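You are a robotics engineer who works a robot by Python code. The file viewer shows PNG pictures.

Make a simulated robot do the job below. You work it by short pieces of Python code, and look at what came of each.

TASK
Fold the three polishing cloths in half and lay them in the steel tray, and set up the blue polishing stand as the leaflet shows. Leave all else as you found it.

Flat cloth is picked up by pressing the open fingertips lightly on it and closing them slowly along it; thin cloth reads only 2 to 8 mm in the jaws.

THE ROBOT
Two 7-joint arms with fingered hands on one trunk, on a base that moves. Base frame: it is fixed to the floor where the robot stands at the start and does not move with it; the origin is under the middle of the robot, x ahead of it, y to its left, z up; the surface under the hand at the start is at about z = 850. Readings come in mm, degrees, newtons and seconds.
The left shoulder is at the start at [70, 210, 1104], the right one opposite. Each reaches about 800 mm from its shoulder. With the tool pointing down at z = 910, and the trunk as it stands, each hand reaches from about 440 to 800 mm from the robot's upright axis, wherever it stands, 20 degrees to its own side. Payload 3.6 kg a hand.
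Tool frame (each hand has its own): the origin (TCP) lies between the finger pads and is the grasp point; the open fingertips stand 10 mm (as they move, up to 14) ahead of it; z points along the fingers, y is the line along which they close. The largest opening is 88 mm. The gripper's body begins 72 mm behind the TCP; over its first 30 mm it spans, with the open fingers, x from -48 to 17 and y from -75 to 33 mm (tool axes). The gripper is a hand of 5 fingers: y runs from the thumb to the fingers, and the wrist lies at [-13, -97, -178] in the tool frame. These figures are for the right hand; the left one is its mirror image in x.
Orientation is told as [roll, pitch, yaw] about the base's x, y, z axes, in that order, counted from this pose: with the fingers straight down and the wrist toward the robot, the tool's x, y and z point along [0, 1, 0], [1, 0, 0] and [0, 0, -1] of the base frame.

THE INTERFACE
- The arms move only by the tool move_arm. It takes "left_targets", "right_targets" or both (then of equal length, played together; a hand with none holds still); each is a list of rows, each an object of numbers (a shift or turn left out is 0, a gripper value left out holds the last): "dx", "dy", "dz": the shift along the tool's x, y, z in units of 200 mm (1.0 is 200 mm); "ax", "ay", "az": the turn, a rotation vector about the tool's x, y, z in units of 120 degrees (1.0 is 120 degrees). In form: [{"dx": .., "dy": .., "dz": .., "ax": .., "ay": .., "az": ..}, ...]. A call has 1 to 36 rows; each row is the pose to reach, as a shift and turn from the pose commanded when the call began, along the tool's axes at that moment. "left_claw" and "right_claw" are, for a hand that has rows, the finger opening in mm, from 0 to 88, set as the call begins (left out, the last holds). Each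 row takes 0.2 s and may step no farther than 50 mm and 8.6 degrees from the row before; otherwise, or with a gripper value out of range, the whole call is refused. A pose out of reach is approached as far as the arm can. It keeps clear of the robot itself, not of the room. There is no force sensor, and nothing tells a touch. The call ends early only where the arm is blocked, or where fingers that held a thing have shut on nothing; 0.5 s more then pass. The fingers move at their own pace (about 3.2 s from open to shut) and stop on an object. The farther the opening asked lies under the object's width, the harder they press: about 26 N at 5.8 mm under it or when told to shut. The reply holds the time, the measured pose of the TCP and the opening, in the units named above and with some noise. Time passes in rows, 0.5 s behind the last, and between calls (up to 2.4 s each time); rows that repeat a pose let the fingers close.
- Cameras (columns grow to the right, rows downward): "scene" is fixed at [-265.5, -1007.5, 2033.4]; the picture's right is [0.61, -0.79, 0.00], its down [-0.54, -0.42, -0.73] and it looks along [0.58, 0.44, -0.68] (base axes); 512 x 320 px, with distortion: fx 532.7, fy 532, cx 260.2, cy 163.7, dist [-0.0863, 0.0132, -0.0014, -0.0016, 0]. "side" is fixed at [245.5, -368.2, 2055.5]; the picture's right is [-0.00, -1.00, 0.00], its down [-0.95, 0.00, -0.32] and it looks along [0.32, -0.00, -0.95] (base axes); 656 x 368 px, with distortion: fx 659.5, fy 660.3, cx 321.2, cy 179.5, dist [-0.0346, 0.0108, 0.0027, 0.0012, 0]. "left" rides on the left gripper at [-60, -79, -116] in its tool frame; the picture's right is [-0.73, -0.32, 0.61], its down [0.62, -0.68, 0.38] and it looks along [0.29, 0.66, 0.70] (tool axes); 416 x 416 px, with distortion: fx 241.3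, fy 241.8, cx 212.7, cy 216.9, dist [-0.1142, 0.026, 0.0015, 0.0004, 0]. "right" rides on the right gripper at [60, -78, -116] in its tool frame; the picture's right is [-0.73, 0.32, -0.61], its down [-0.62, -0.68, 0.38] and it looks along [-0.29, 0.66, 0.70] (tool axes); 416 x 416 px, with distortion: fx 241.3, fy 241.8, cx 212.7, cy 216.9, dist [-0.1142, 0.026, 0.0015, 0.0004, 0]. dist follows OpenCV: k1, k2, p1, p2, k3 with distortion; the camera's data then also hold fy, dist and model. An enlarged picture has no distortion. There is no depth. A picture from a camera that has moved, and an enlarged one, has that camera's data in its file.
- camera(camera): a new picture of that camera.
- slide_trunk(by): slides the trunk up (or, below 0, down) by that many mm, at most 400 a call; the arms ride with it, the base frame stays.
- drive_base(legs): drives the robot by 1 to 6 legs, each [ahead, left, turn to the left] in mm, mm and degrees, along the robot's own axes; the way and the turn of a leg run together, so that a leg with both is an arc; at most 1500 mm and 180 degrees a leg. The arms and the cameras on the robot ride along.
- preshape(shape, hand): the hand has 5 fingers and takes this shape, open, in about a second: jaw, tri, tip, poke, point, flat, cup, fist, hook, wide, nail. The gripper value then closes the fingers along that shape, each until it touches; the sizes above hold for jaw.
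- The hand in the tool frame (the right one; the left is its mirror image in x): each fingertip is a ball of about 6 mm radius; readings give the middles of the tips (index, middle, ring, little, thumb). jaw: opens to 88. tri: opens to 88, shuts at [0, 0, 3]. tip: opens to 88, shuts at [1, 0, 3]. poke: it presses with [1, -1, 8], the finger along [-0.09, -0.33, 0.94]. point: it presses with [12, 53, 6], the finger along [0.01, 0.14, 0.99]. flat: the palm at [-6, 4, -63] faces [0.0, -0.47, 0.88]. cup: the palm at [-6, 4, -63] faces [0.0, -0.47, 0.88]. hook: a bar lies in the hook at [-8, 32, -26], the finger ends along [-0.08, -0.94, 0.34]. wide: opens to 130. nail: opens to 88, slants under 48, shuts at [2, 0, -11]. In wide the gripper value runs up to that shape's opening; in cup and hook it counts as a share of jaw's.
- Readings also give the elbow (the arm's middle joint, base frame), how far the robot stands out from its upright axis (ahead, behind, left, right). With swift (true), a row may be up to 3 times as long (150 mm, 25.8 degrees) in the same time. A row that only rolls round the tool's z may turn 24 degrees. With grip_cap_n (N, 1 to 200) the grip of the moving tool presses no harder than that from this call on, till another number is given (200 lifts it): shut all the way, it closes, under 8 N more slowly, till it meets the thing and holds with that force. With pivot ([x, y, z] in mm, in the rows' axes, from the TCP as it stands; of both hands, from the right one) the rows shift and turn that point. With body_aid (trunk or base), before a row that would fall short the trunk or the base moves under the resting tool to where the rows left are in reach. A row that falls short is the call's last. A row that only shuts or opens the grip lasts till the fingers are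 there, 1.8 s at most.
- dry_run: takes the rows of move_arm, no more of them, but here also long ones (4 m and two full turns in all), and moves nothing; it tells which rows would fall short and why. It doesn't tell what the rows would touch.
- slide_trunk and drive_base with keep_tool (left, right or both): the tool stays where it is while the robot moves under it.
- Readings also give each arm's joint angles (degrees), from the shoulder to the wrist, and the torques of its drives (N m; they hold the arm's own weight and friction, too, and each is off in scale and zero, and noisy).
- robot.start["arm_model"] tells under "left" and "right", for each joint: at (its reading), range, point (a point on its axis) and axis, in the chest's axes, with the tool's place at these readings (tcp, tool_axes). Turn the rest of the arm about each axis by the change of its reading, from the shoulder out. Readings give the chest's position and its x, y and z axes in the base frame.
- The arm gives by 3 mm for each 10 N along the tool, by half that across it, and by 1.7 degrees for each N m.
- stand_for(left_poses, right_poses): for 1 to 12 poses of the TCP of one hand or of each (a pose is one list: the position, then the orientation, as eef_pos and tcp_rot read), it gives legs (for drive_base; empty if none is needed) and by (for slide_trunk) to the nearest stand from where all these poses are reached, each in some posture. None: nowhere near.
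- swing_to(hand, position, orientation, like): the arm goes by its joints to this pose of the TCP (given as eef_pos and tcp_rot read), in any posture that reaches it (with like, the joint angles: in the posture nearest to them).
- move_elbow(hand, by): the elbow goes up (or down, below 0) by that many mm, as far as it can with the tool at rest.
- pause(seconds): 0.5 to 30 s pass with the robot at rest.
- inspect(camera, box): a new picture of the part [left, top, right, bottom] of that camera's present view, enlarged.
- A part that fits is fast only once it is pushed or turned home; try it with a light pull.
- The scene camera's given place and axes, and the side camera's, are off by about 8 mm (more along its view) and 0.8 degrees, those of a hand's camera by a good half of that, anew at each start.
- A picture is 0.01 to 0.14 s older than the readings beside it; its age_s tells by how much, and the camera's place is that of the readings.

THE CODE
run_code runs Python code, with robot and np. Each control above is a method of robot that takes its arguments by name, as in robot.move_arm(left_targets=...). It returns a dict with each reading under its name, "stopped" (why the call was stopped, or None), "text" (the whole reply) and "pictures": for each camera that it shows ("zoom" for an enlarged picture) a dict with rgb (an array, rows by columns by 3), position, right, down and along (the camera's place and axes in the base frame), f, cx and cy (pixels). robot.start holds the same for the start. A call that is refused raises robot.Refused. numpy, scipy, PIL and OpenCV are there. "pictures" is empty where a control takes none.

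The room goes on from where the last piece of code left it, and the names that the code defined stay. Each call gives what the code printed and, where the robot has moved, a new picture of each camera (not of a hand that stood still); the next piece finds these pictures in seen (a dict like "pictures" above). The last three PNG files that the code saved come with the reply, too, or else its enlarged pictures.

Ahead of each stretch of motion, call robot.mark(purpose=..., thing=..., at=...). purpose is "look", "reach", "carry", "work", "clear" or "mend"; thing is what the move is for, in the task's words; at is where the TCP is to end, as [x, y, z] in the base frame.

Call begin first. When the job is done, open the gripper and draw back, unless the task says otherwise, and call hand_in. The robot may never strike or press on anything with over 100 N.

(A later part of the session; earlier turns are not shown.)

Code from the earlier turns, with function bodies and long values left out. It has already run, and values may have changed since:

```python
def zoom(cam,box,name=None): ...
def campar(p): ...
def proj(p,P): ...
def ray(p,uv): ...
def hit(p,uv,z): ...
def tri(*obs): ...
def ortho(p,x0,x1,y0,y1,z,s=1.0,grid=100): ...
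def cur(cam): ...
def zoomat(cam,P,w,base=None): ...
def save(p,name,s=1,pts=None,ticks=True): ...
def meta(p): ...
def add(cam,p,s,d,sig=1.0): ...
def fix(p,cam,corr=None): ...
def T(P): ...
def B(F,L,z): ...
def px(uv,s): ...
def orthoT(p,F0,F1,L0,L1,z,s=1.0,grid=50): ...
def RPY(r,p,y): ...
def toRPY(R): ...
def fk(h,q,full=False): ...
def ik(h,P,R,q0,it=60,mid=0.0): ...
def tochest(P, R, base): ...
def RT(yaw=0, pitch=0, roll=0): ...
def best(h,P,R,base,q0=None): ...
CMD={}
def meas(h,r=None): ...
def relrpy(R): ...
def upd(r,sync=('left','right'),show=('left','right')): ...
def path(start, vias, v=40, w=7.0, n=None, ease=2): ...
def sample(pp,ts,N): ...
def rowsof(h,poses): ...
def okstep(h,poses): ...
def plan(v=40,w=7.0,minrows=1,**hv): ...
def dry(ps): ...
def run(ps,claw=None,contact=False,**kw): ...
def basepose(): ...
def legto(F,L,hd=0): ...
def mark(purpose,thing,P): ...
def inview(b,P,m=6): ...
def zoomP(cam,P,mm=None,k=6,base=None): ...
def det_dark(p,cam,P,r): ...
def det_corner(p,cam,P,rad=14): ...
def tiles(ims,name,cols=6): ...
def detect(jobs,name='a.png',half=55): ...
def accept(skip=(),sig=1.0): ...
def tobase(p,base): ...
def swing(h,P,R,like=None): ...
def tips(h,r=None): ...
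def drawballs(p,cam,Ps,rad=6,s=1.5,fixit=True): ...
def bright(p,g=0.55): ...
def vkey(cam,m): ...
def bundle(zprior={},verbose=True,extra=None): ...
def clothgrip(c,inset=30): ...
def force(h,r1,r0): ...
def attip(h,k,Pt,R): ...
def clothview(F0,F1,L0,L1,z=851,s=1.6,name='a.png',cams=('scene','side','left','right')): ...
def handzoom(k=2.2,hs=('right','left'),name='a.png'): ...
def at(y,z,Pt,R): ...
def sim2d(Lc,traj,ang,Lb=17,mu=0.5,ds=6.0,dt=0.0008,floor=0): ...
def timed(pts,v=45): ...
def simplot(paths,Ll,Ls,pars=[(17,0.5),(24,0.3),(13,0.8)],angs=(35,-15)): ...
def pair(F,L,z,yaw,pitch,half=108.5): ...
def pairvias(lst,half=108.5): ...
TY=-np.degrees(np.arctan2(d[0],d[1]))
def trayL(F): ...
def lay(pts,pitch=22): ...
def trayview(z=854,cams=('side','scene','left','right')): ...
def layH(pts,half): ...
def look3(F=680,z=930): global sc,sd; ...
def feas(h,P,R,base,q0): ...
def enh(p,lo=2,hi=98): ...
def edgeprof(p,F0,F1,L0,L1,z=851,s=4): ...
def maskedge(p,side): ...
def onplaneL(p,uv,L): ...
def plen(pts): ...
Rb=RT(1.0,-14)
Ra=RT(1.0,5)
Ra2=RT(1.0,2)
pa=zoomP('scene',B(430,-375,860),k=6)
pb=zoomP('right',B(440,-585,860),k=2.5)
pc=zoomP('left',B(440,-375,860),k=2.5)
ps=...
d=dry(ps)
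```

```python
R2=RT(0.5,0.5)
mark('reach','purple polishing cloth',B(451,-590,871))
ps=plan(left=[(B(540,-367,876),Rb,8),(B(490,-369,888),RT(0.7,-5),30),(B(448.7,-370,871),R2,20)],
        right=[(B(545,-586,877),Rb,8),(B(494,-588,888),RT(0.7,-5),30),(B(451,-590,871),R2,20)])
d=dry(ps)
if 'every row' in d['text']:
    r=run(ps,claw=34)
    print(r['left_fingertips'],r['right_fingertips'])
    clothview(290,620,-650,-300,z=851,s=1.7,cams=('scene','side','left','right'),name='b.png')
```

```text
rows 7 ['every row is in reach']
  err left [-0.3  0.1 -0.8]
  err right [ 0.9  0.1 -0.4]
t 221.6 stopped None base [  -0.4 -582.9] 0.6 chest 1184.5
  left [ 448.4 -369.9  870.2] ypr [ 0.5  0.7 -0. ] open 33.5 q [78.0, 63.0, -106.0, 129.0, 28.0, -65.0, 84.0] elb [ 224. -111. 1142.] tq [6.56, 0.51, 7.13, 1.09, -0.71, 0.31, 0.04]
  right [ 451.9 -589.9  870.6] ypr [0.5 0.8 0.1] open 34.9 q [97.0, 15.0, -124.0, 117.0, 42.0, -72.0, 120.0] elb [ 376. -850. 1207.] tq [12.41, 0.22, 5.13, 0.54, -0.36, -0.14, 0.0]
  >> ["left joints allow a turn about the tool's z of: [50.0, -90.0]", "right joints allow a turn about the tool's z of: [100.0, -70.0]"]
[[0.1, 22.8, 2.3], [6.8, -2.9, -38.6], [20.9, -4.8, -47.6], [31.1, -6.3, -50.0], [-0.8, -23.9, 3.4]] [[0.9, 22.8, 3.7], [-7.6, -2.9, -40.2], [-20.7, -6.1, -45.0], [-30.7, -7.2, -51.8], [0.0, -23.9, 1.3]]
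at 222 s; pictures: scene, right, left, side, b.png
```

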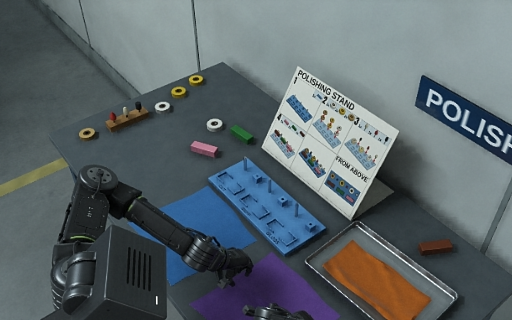

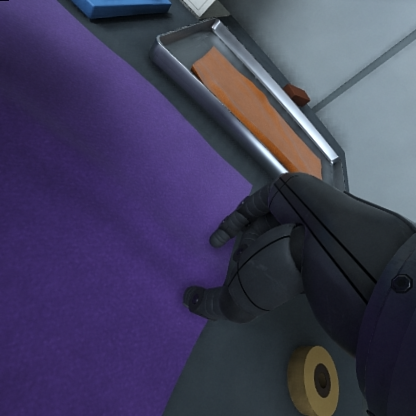

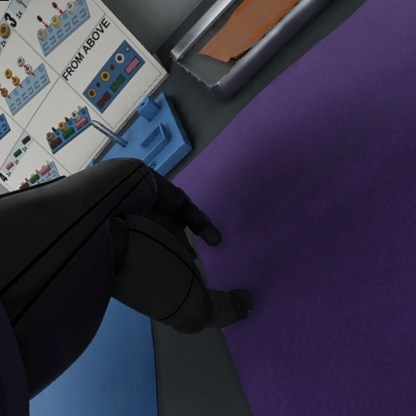

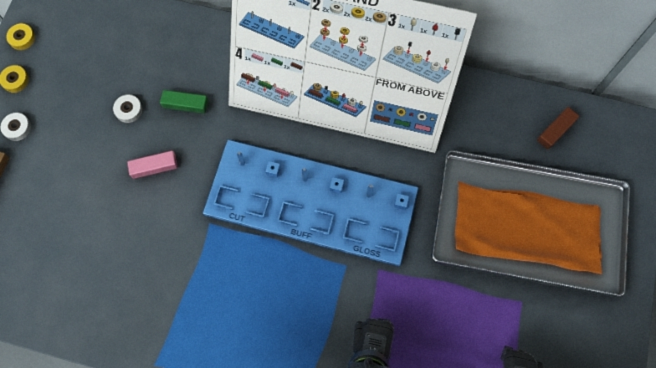

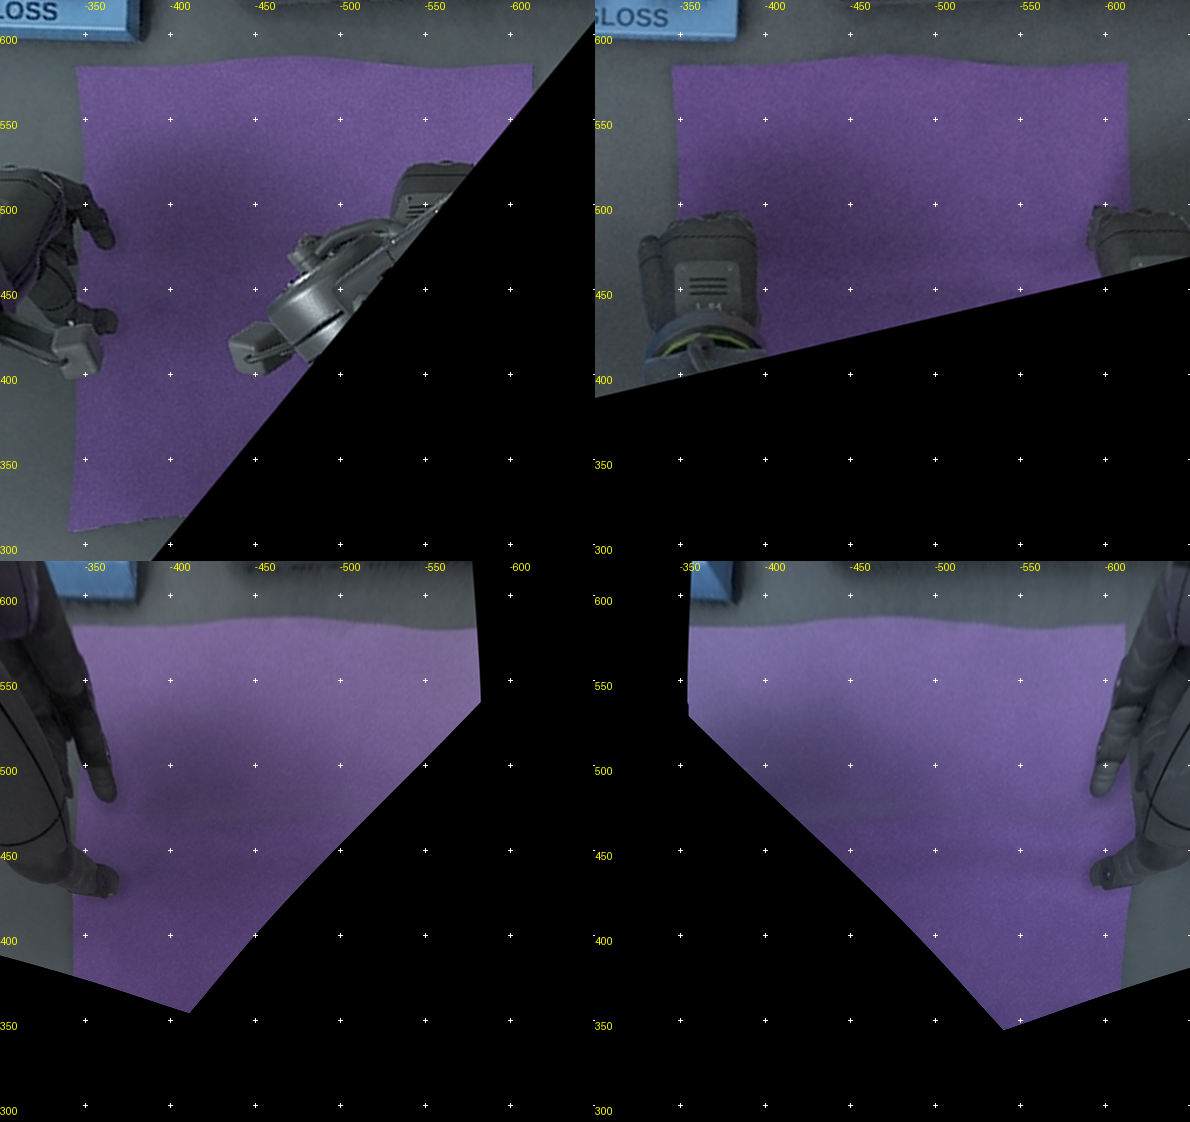

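```python
PL=B(449.2,-370,855.0); PR=B(451.2,-590.3,855.8)
ps=plan(left=[(PL,R2,7)],right=[(PR,R2,7)])
r=run(ps,contact=True)
print(r['left_fingertips'],r['right_fingertips'])
mark('work','purple polishing cloth',PR)
ps={h:[CMD[h]]*2 for h in('left','right')}
r=run(ps,claw=0,contact=True,grip_cap_n=15)
print(r['left_fingertips'],r['right_fingertips'])
handzoom(k=3)
clothview(290,620,-650,-300,z=851,s=1.7,cams=('scene','side','left','right'),name='b.png')
```

```text
err left [-0.5 -0.6  4.6]
  err right [-0.4 -0.1  4.3]
t 222.8 stopped None base [  -0.4 -582.9] 0.6 chest 1184.9
  left [ 448.7 -370.6  859.6] ypr [0.4 0.2 0.2] open 34.2 q [76.0, 62.0, -106.0, 127.0, 28.0, -64.0, 85.0] elb [ 228. -114. 1137.] tq [4.68, -0.51, 3.12, 0.53, 0.46, 0.16, -0.08]
  right [ 450.8 -590.4  860.1] ypr [ 0.5  0.4 -0.3] open 36.0 q [96.0, 15.0, -125.0, 116.0, 41.0, -72.0, 119.0] elb [ 377. -846. 1198.] tq [8.69, 0.41, 1.89, 0.79, 0.48, 0.44, -0.1]
  >> ["left joints allow a turn about the tool's z of: [50.0, -20.0]", "right joints allow a turn about the tool's z of: [100.0, -70.0]"]
[[0.1, 22.8, 2.3], [6.8, -2.9, -38.6], [20.9, -4.8, -47.6], [31.1, -6.3, -50.0], [0.4, -23.2, 1.9]] [[-0.3, 23.7, 2.9], [-7.6, -2.9, -40.2], [-20.7, -6.1, -45.0], [-30.7, -7.2, -51.8], [-0.9, -23.4, 1.9]]
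  err left [ 1.4 -0.7  3.9]
  err right [-0.6  1.5  3.8]
t 225.3 stopped stopped in row 2 (left hand): the held thing left the tool; the commanded pose is now the measured one base [  -0.3 -582.9] 0.6 chest 1184.4
  left [ 450.6 -370.7  858.9] ypr [0.4 0.2 0.2] open 4.6 q [76.0, 62.0, -106.0, 127.0, 28.0, -64.0, 85.0] elb [ 228. -114. 1137.] tq [5.45, 0.12, 5.05, 1.56, -0.07, 0.32, 0.04]
  right [ 450.6 -588.8  859.6] ypr [ 0.5  0.1 -0.2] open 7.1 q [96.0, 15.0, -125.0, 116.0, 41.0, -72.0, 119.0] elb [ 377. -846. 1198.] tq [12.43, 0.43, 4.09, 0.31, -0.46, -0.44, 0.03]
  >> ["left joints allow a turn about the tool's z of: [50.0, -20.0]", "right joints allow a turn about the tool's z of: [100.0, -70.0]", 'stopped in row 2 (left hand): the held thing left the tool; the commanded pose is now the measured one']
[[-2.2, -0.3, 2.8], [6.5, -2.6, -39.1], [20.5, -5.8, -45.9], [31.1, -6.9, -52.1], [-0.3, -13.6, 1.3]] [[1.8, 3.0, 0.9], [-7.1, -1.9, -49.1], [-20.7, -3.9, -55.4], [-31.5, -4.5, -58.6], [-2.3, -6.8, 1.0]]
at 225 s; pictures: scene, right, left, side, a.png, b.png
```

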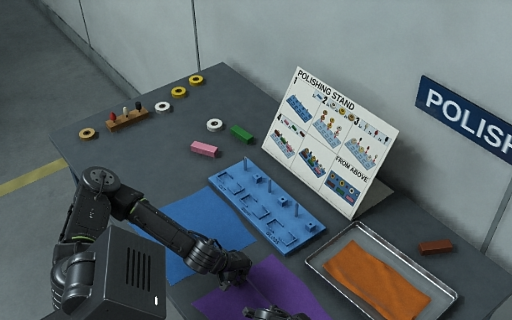

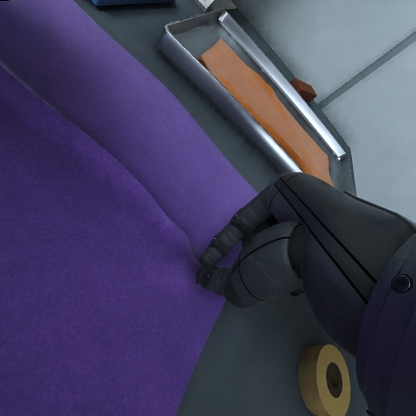

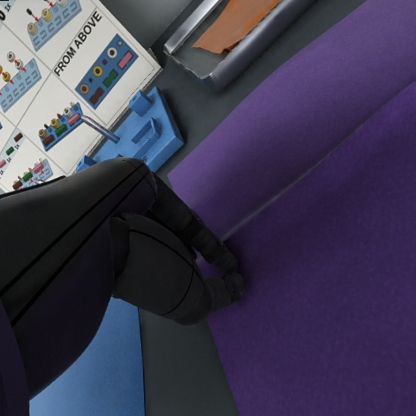

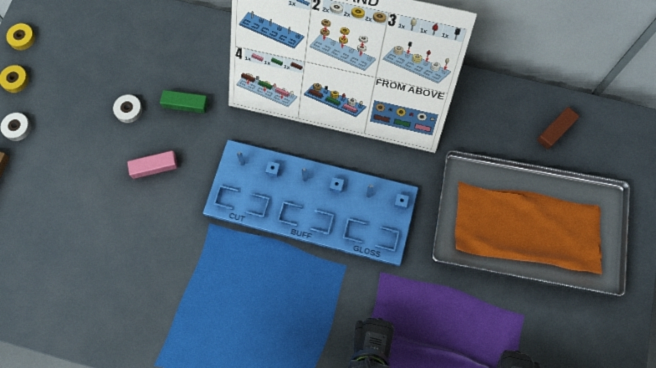

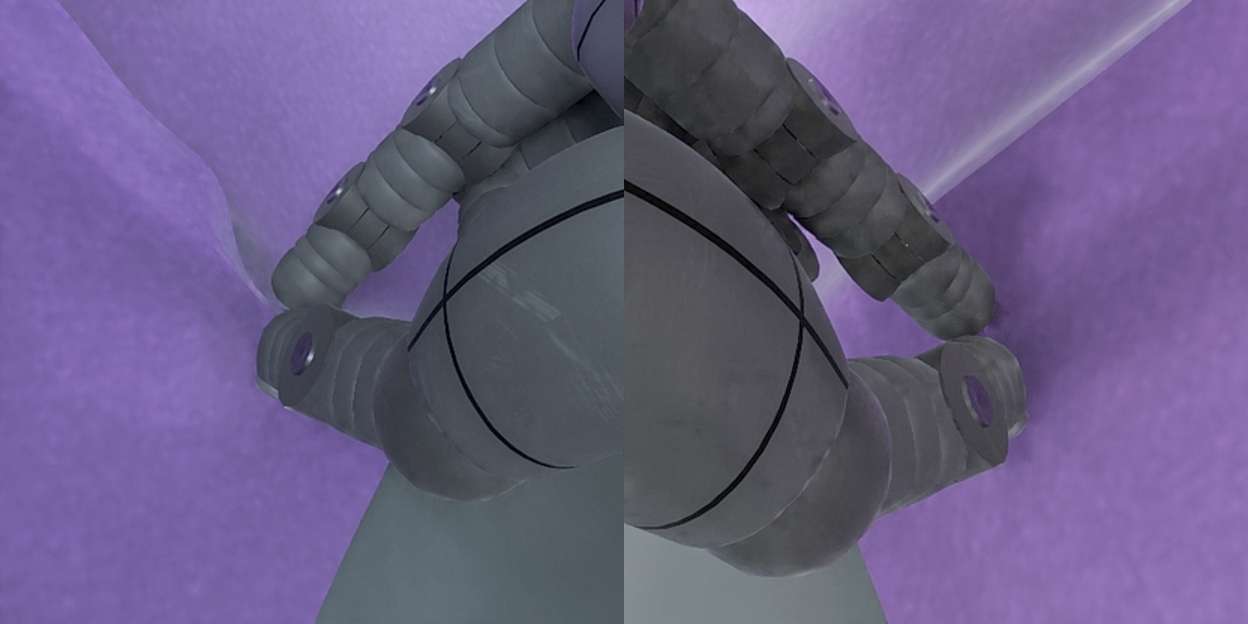

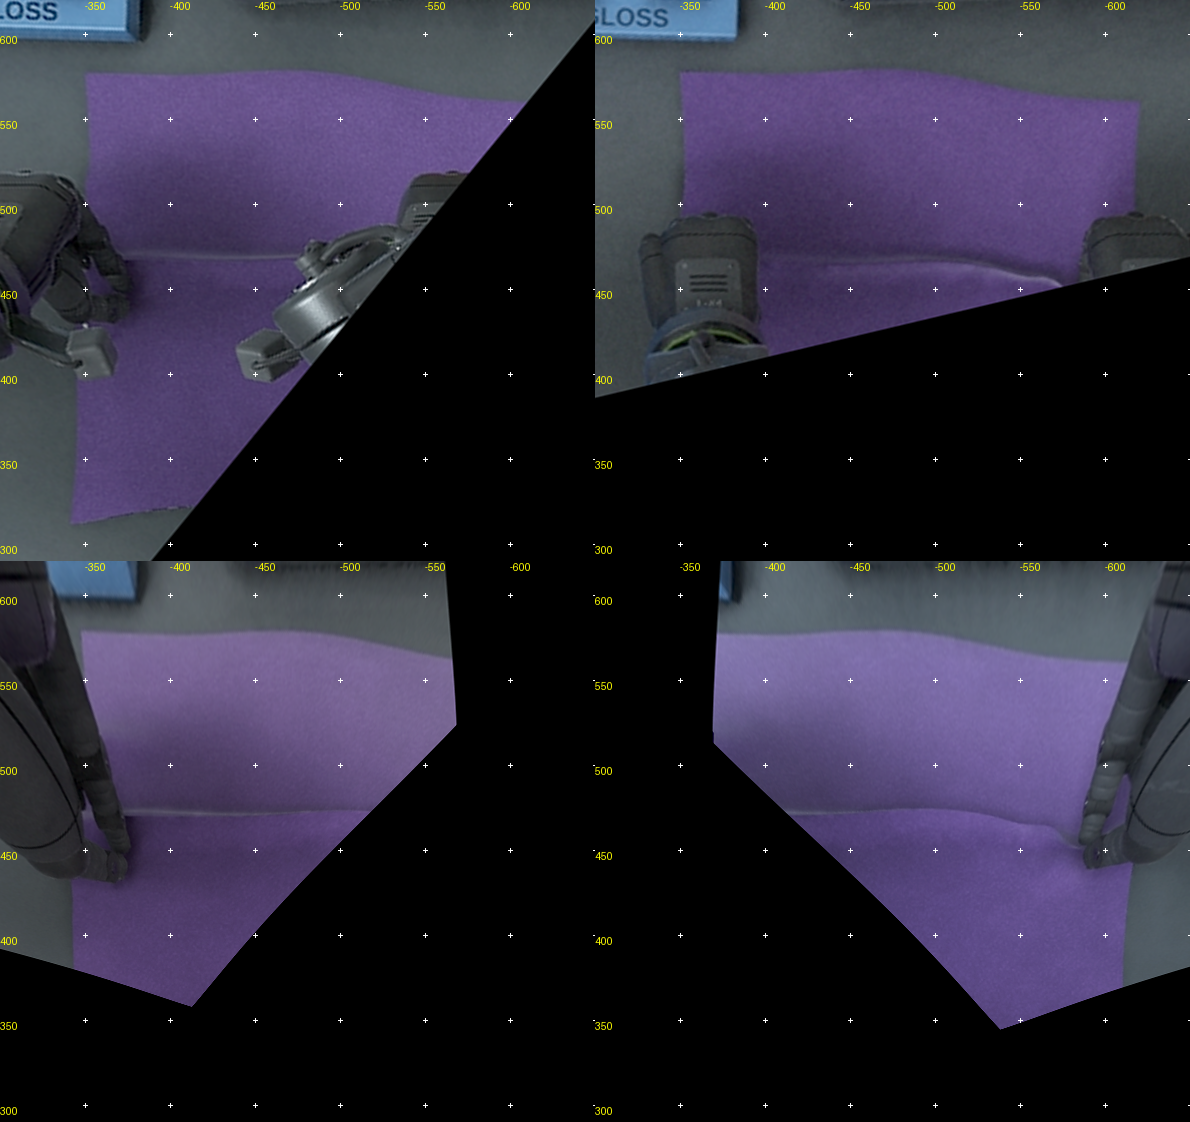

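```python
R2=RT(0.5,0.2)
PL=B(461.0,-372,873)
mark('mend','purple polishing cloth',PL)
ps=plan(left=[(CMD['left'][0]+[0,0,12],R2,8),(PL,R2,6)])
r=run(ps,claw=37,grip_cap_n=200)
print(r['left_fingertips'],r['right_fingertips'],r['right_opening'])
```

```text
err left [-0.7  0.6 -1.2]
t 226.7 stopped None base [  -0.4 -582.9] 0.6 chest 1184.5
  left [ 460.3 -371.4  871.8] ypr [0.4 0.3 0.2] open 36.4 q [78.0, 62.0, -104.0, 127.0, 31.0, -64.0, 83.0] elb [ 231. -115. 1142.] tq [6.79, -0.31, 7.69, 1.06, -0.59, 0.35, 0.07]
  >> ["left joints allow a turn about the tool's z of: [50.0, -20.0]"]
[[0.1, 23.8, 3.0], [6.8, -3.1, -38.9], [20.5, -5.8, -45.9], [31.1, -6.9, -52.1], [0.4, -24.9, 3.1]] [[1.8, 3.0, 0.9], [-7.1, -1.9, -49.1], [-20.7, -3.9, -55.4], [-31.5, -4.5, -58.6], [-2.3, -6.8, 1.0]] 6.9
at 227 s; pictures: scene, left, side
```

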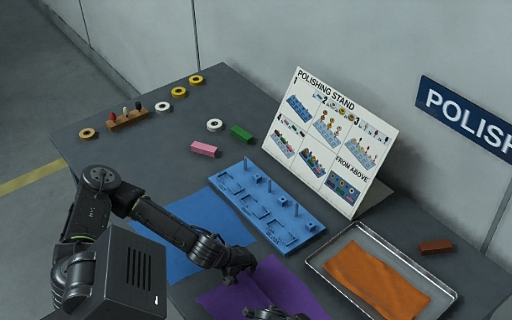

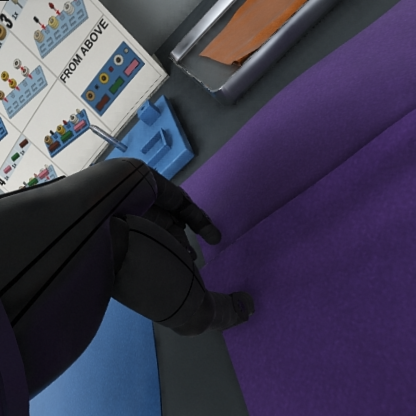

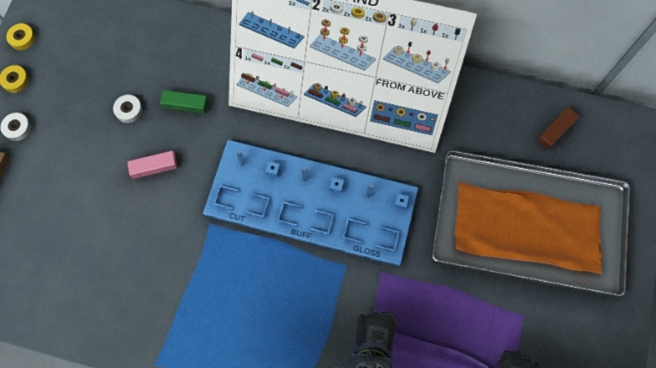

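```python
clothview(290,620,-650,-300,z=851,s=1.7,cams=('scene','left'),name='b.png')
handzoom(k=2.5)
p=zoomP('scene',B(455,-365,860),k=6); save(bright(p,0.6),'c.png',2)
```

```text
at 227 s; pictures: b.png, a.png, c.png
```

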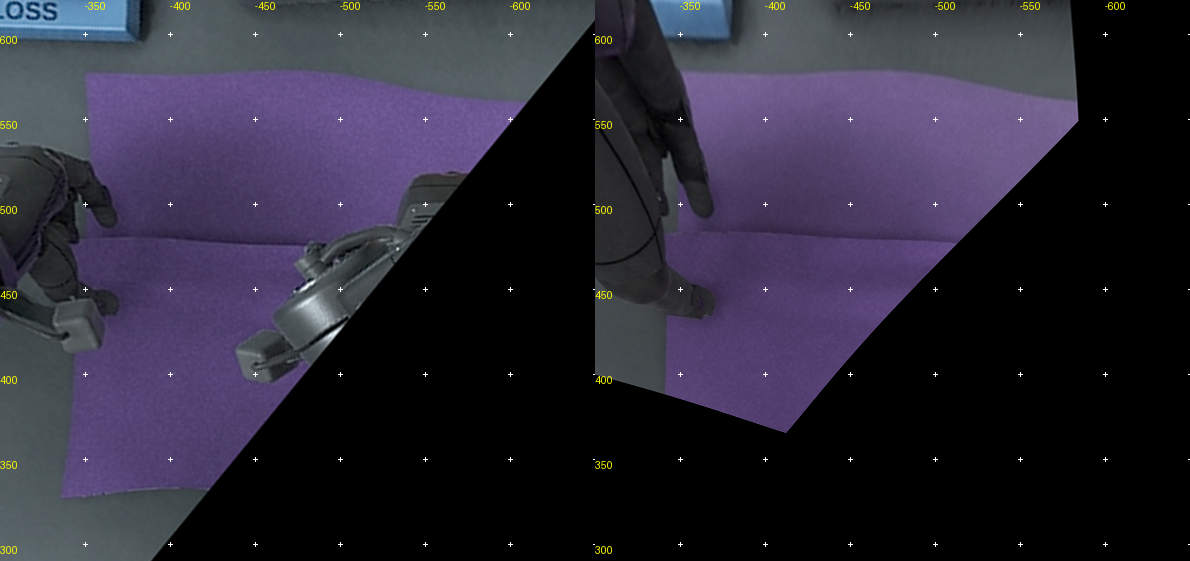

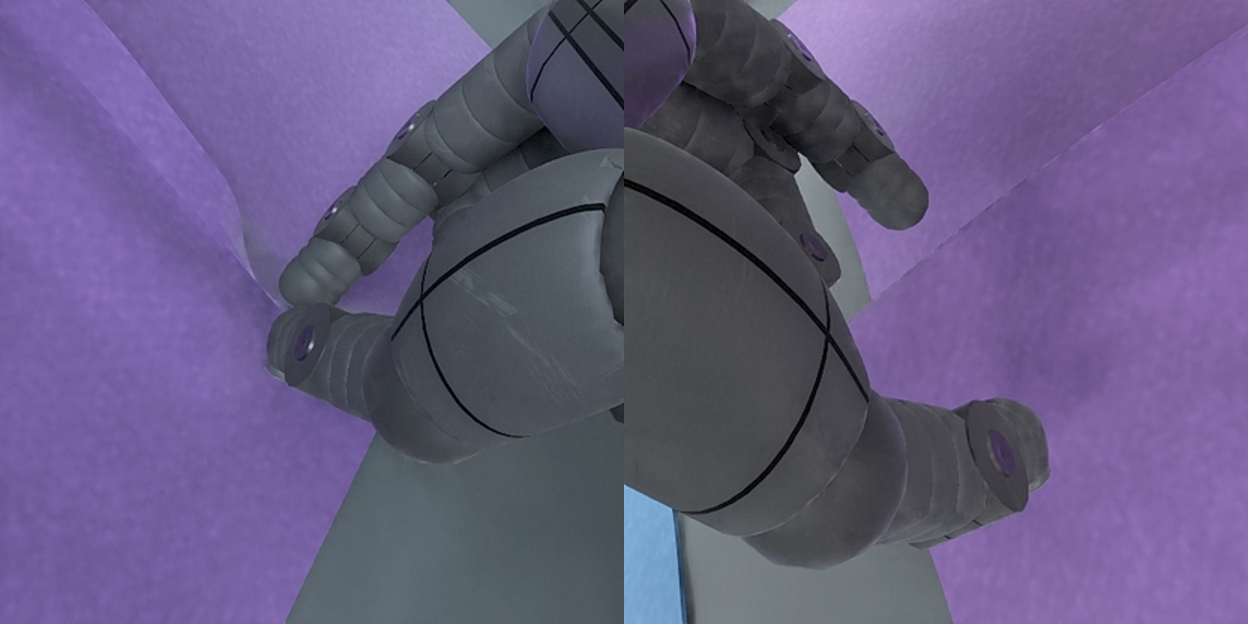

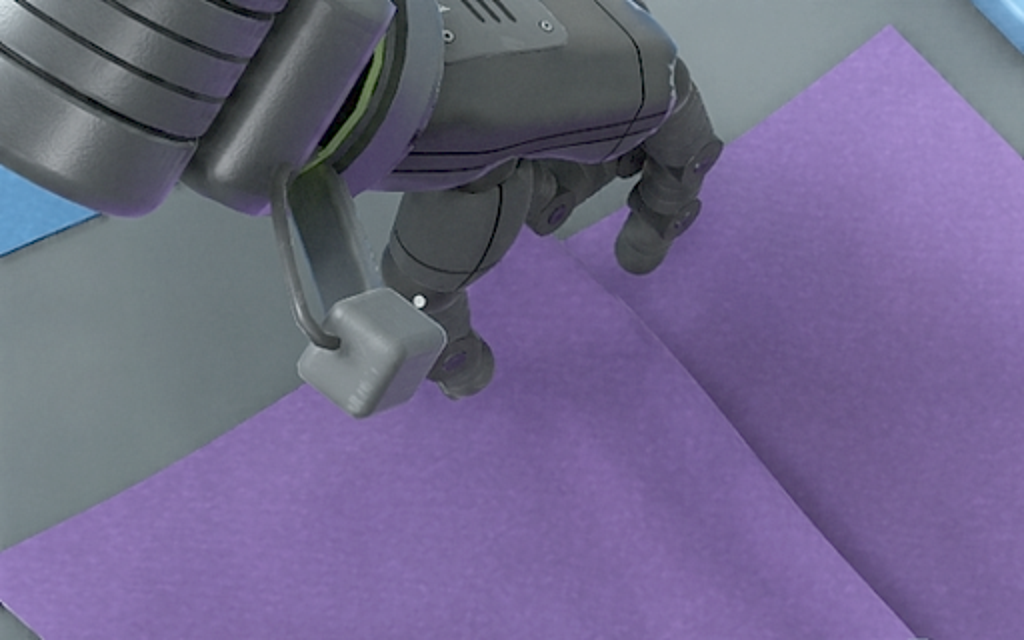

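```python
PL=B(472.5,-371,855.0)
mark('reach','purple polishing cloth',PL)
ps=plan(left=[(B(471,-371,871),R2,6),(B(472.5,-371,864),R2,6),(PL,R2,6)])
r=run(ps,claw=28,contact=True)
print(r['left_fingertips'])
im0=save(bright(zoomP('left',meas('left')[0],k=2.5),0.65),None,1.5)
mark('work','purple polishing cloth',PL)
r=run({'left':[CMD['left']]*2},claw=0,contact=True,grip_cap_n=15)
print(r['left_fingertips'])
im1=save(bright(zoomP('left',meas('left')[0],k=2.5),0.65),None,1.5)
tiles([im0,im1],'a.png',2)
clothview(290,620,-650,-300,z=851,s=1.7,cams=('scene','left'),name='b.png')
p=zoomP('scene',B(465,-365,860),k=6); save(bright(p,0.6),'c.png',2)
```

```text
err left [ 0.1 -0.5  4.7]
t 228.4 stopped None base [  -0.5 -582.8] 0.6 chest 1184.7
  left [ 472.6 -371.5  859.7] ypr [ 0.5  0.2 -0.5] open 27.9 q [76.0, 60.0, -104.0, 123.0, 30.0, -61.0, 82.0] elb [ 237. -120. 1136.] tq [4.83, -1.14, 3.3, 0.51, 0.46, 0.47, 0.01]
  >> ["left joints allow a turn about the tool's z of: [40.0, -110.0]"]
[[-0.7, 19.9, 3.2], [7.2, -3.3, -39.4], [20.5, -5.8, -45.9], [30.5, -6.7, -51.5], [0.7, -19.9, 3.8]]
  err left [1.6 0.2 4.2]
t 230.3 stopped None base [  -0.4 -582.8] 0.6 chest 1184.6
  left [ 474.1 -370.8  859.2] ypr [ 0.5  0.6 -0.3] open 10.5 q [76.0, 60.0, -104.0, 123.0, 30.0, -62.0, 83.0] elb [ 237. -120. 1135.] tq [3.72, 0.18, 1.8, 0.77, 1.05, -0.39, -0.12]
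  >> ["left joints allow a turn about the tool's z of: [40.0, -110.0]"]
[[-4.3, 8.3, 2.7], [6.9, -3.2, -47.2], [21.8, -6.5, -51.9], [30.0, -6.9, -57.3], [-2.5, -4.0, -0.6]]
at 231 s; pictures: scene, left, side, a.png, b.png, c.png
```

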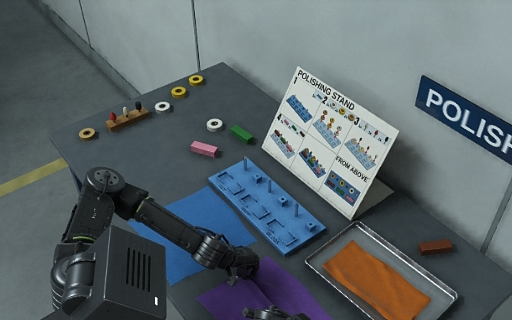

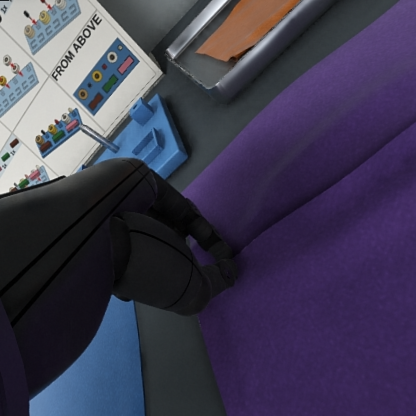

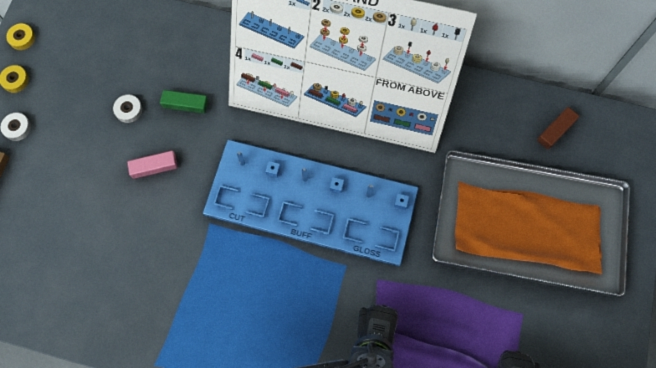

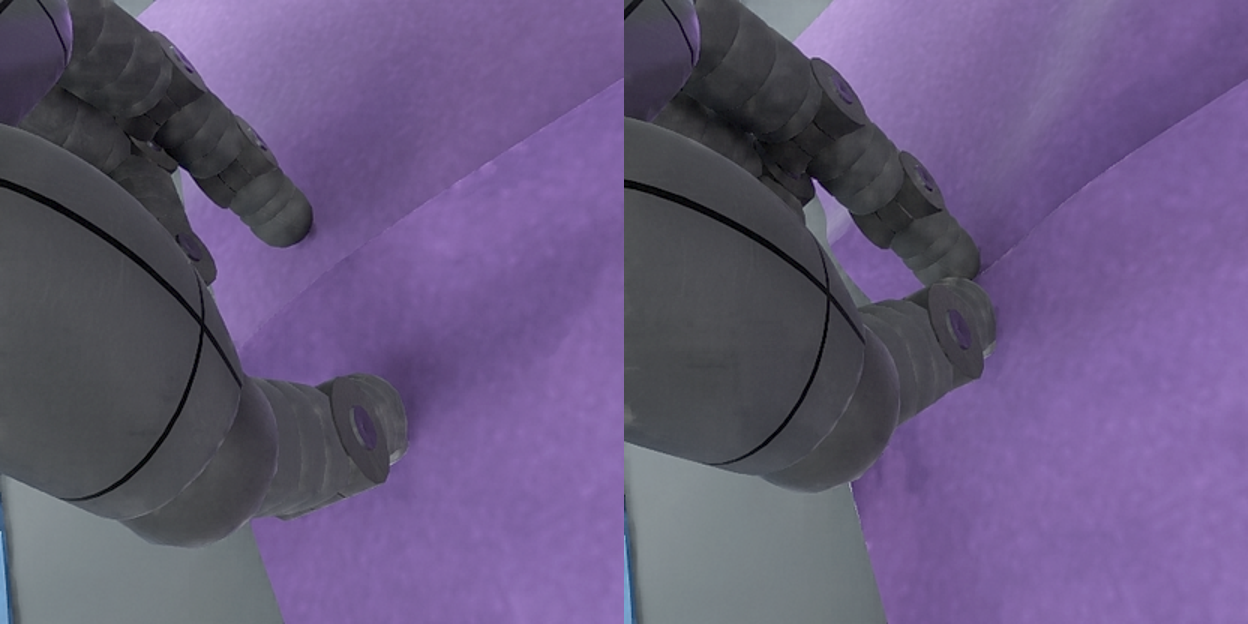

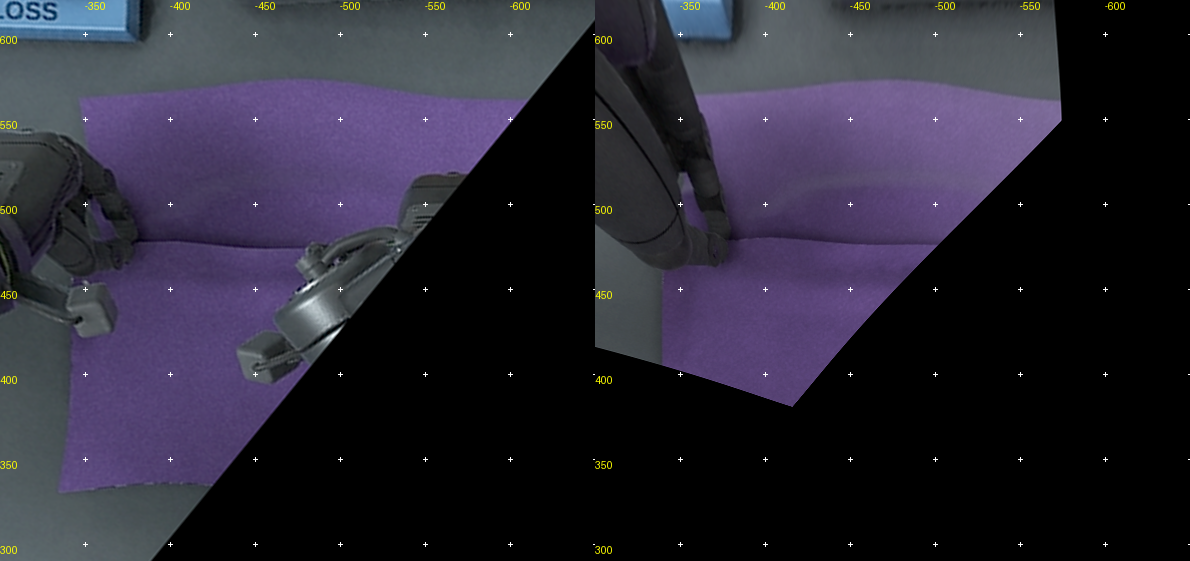

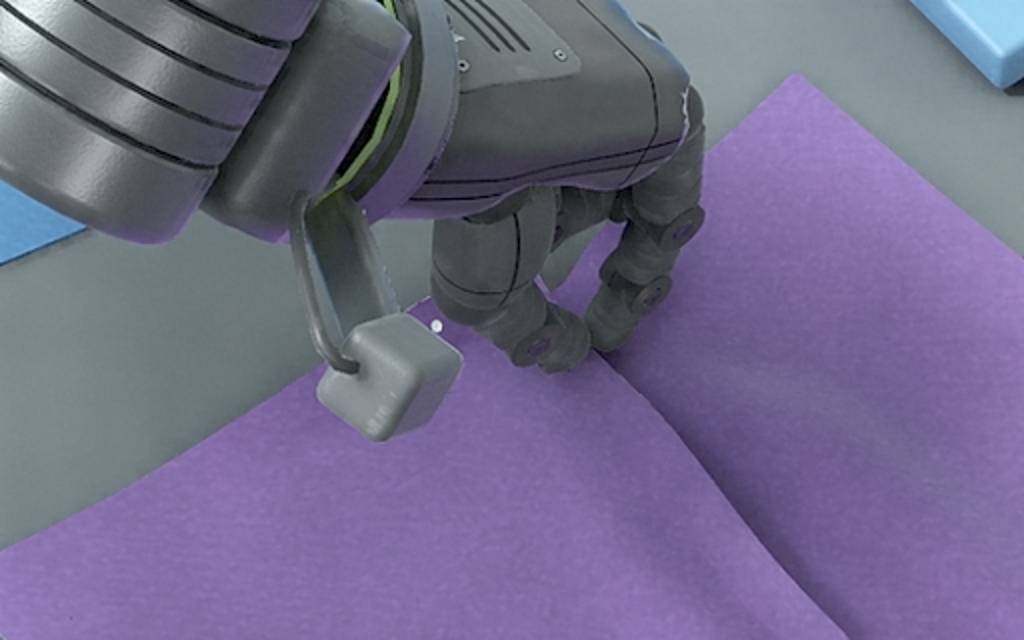

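```python
R3=RT(0.5,4)
mark('carry','purple polishing cloth',pair(805,trayL(803),1024,TY,28,111)['right'][0])
ps=plan(left=[(B(472,-371,872),R2,12),(B(462,-370,915),R3,20)],right=[(B(451.5,-589,872),R2,12),(B(456,-590,915),R3,20)])
r=run(ps)
print(r['left_fingertips'],r['right_fingertips'])
handzoom(k=1.6)
clothview(290,620,-650,-300,z=851,s=1.7,cams=('scene','side','left','right'),name='b.png')
p=zoomP('scene',B(455,-400,880),k=4); save(bright(p,0.6),'c.png',2)
```

```text
err left [ 0.1 -0.2 -0. ]
  err right [-0.6 -0.1 -0.4]
t 232.2 stopped None base [  -0.5 -582.8] 0.6 chest 1185.2
  left [ 462.1 -370.2  915. ] ypr [ 0.5  4.  -0.4] open 5.5 q [82.0, 65.0, -103.0, 132.0, 32.0, -66.0, 82.0] elb [ 220. -107. 1158.] tq [7.12, 0.05, 7.7, 1.13, -0.55, 0.21, 0.07]
  right [ 455.4 -590.1  914.6] ypr [0.6 4.2 0.1] open 6.9 q [105.0, 15.0, -124.0, 121.0, 45.0, -73.0, 122.0] elb [ 371. -848. 1247.] tq [13.01, 0.33, 4.55, 0.31, -0.52, -0.31, 0.07]
  >> ["left joints allow a turn about the tool's z of: [220.0, -100.0]", "right joints allow a turn about the tool's z of: [100.0, -70.0]"]
[[-2.3, 6.2, 3.3], [6.6, -1.7, -49.2], [20.8, -3.6, -55.4], [30.8, -3.3, -58.5], [-0.7, -5.1, 1.2]] [[1.8, 3.0, 0.9], [-7.1, -1.9, -49.1], [-20.7, -3.9, -55.4], [-31.5, -4.5, -58.6], [-2.3, -6.8, 1.0]]
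at 232 s; pictures: scene, right, left, side, a.png, b.png, c.png
```

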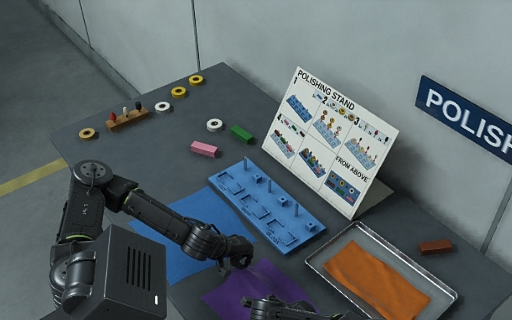

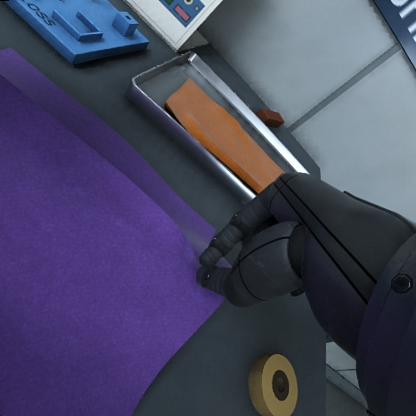

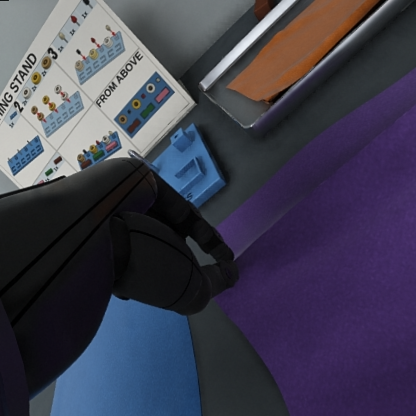

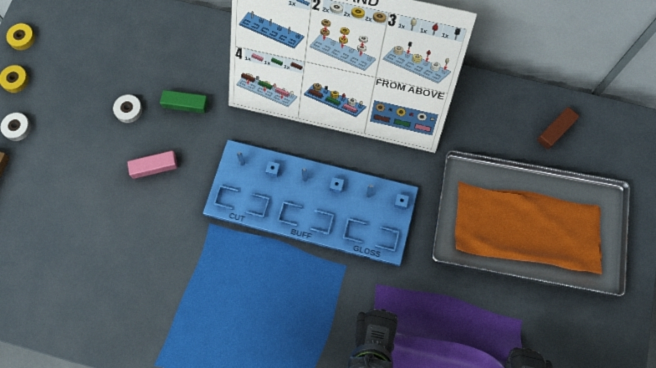

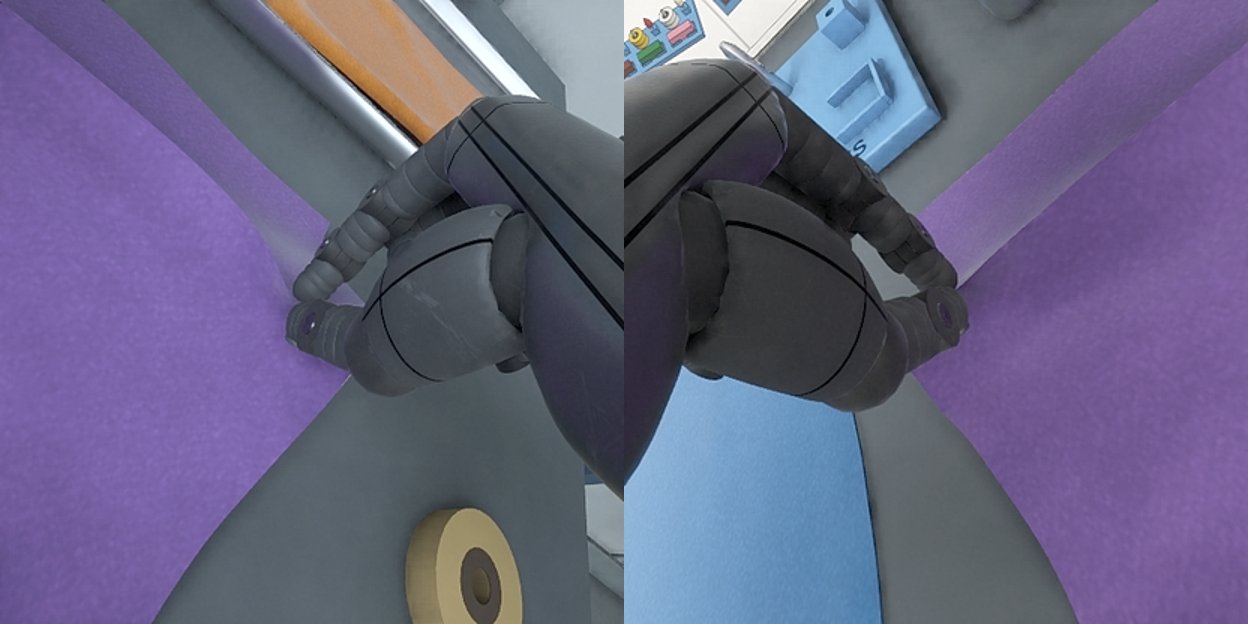

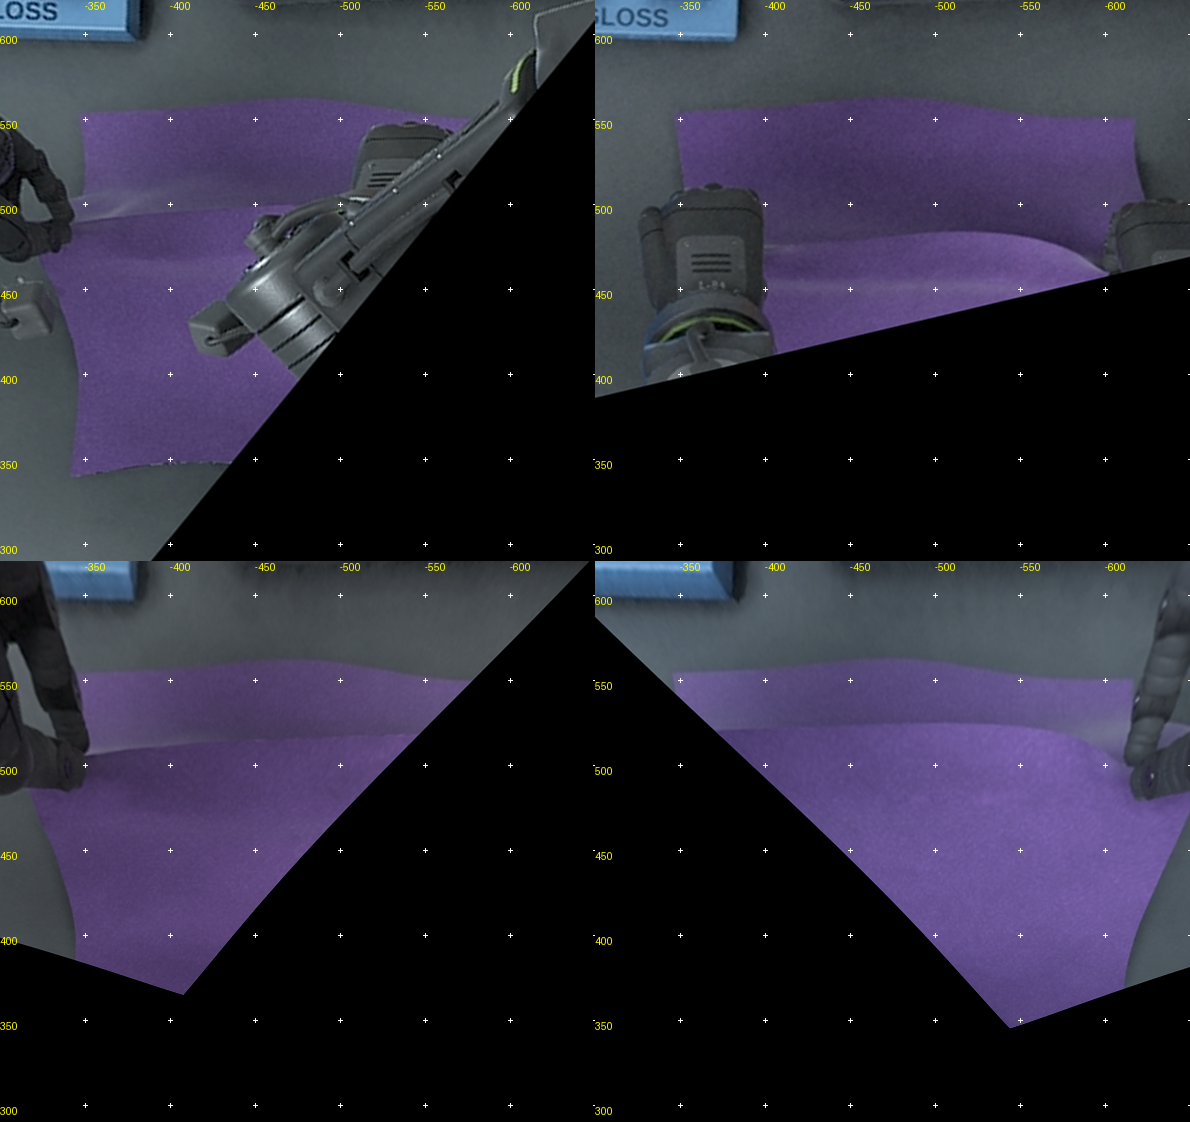

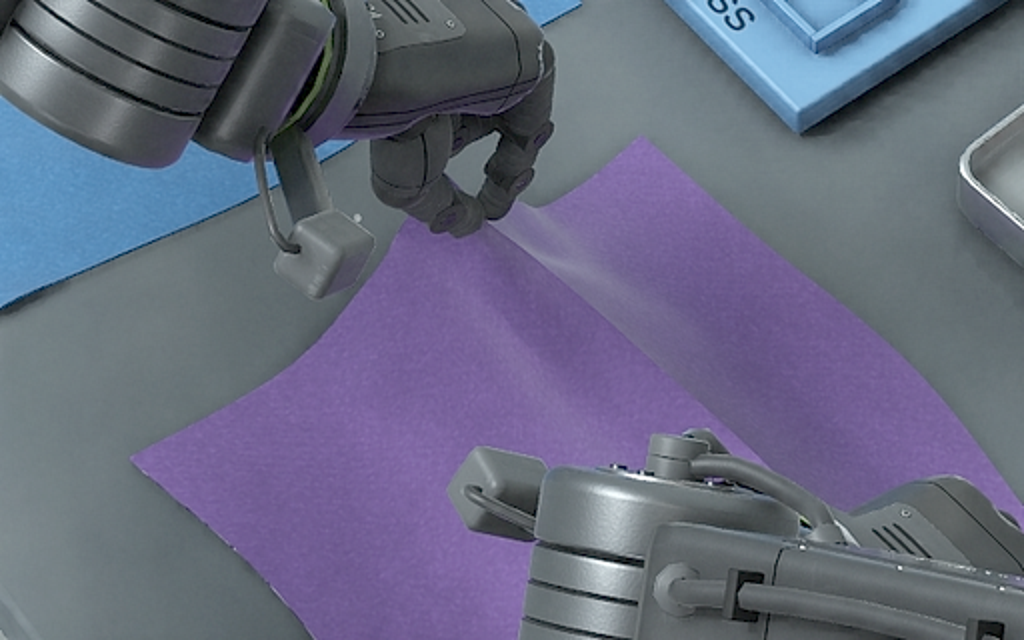

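```python
half=110
v=pairvias([(462,-482,985,0.8,10,28),(500,-497,1040,1.2,15,28),(640,-570,1046,2,22,34),(790,trayL(788),1042,TY,28,26)],half)
ps=plan(**v); d=dry(ps)
if 'every row' in d['text']:
    r=run(ps)
    look3(F=780,z=950)
```

```text
rows 17 ['every row is in reach']
  err left [-45.    8.7   2.2]
  err right [-45.    7.7   2. ]
t 235.7 stopped stopped in row 15 (left hand): the held thing left the tool; the commanded pose is now the measured one base [  -0.4 -582.9] 0.6 chest 1184.1
  left [ 740.  -485.4 1044.2] ypr [ 2.4 26.3  0.4] open 0.0 q [90.0, 23.0, -94.0, 74.0, 31.0, -55.0, 75.0] elb [ 361. -276. 1183.] tq [11.84, -1.93, 7.79, -0.17, -0.85, 0.52, 0.09]
  right [ 750.1 -706.1 1044. ] ypr [ 2.3 26.2 -0.1] open 6.6 q [106.0, 24.0, -123.0, 74.0, 41.0, -38.0, 88.0] elb [ 358. -893. 1251.] tq [15.95, -0.6, 5.19, -2.16, -0.52, 0.15, 0.1]
  >> ["left joints allow a turn about the tool's z of: [40.0, -70.0]", "right joints allow a turn about the tool's z of: [80.0, -30.0]", 'stopped in row 15 (left hand): the held thing left the tool; the commanded pose is now the measured one']
at 237 s; pictures: scene, right, left, side, b.png, c.png, a.png
```

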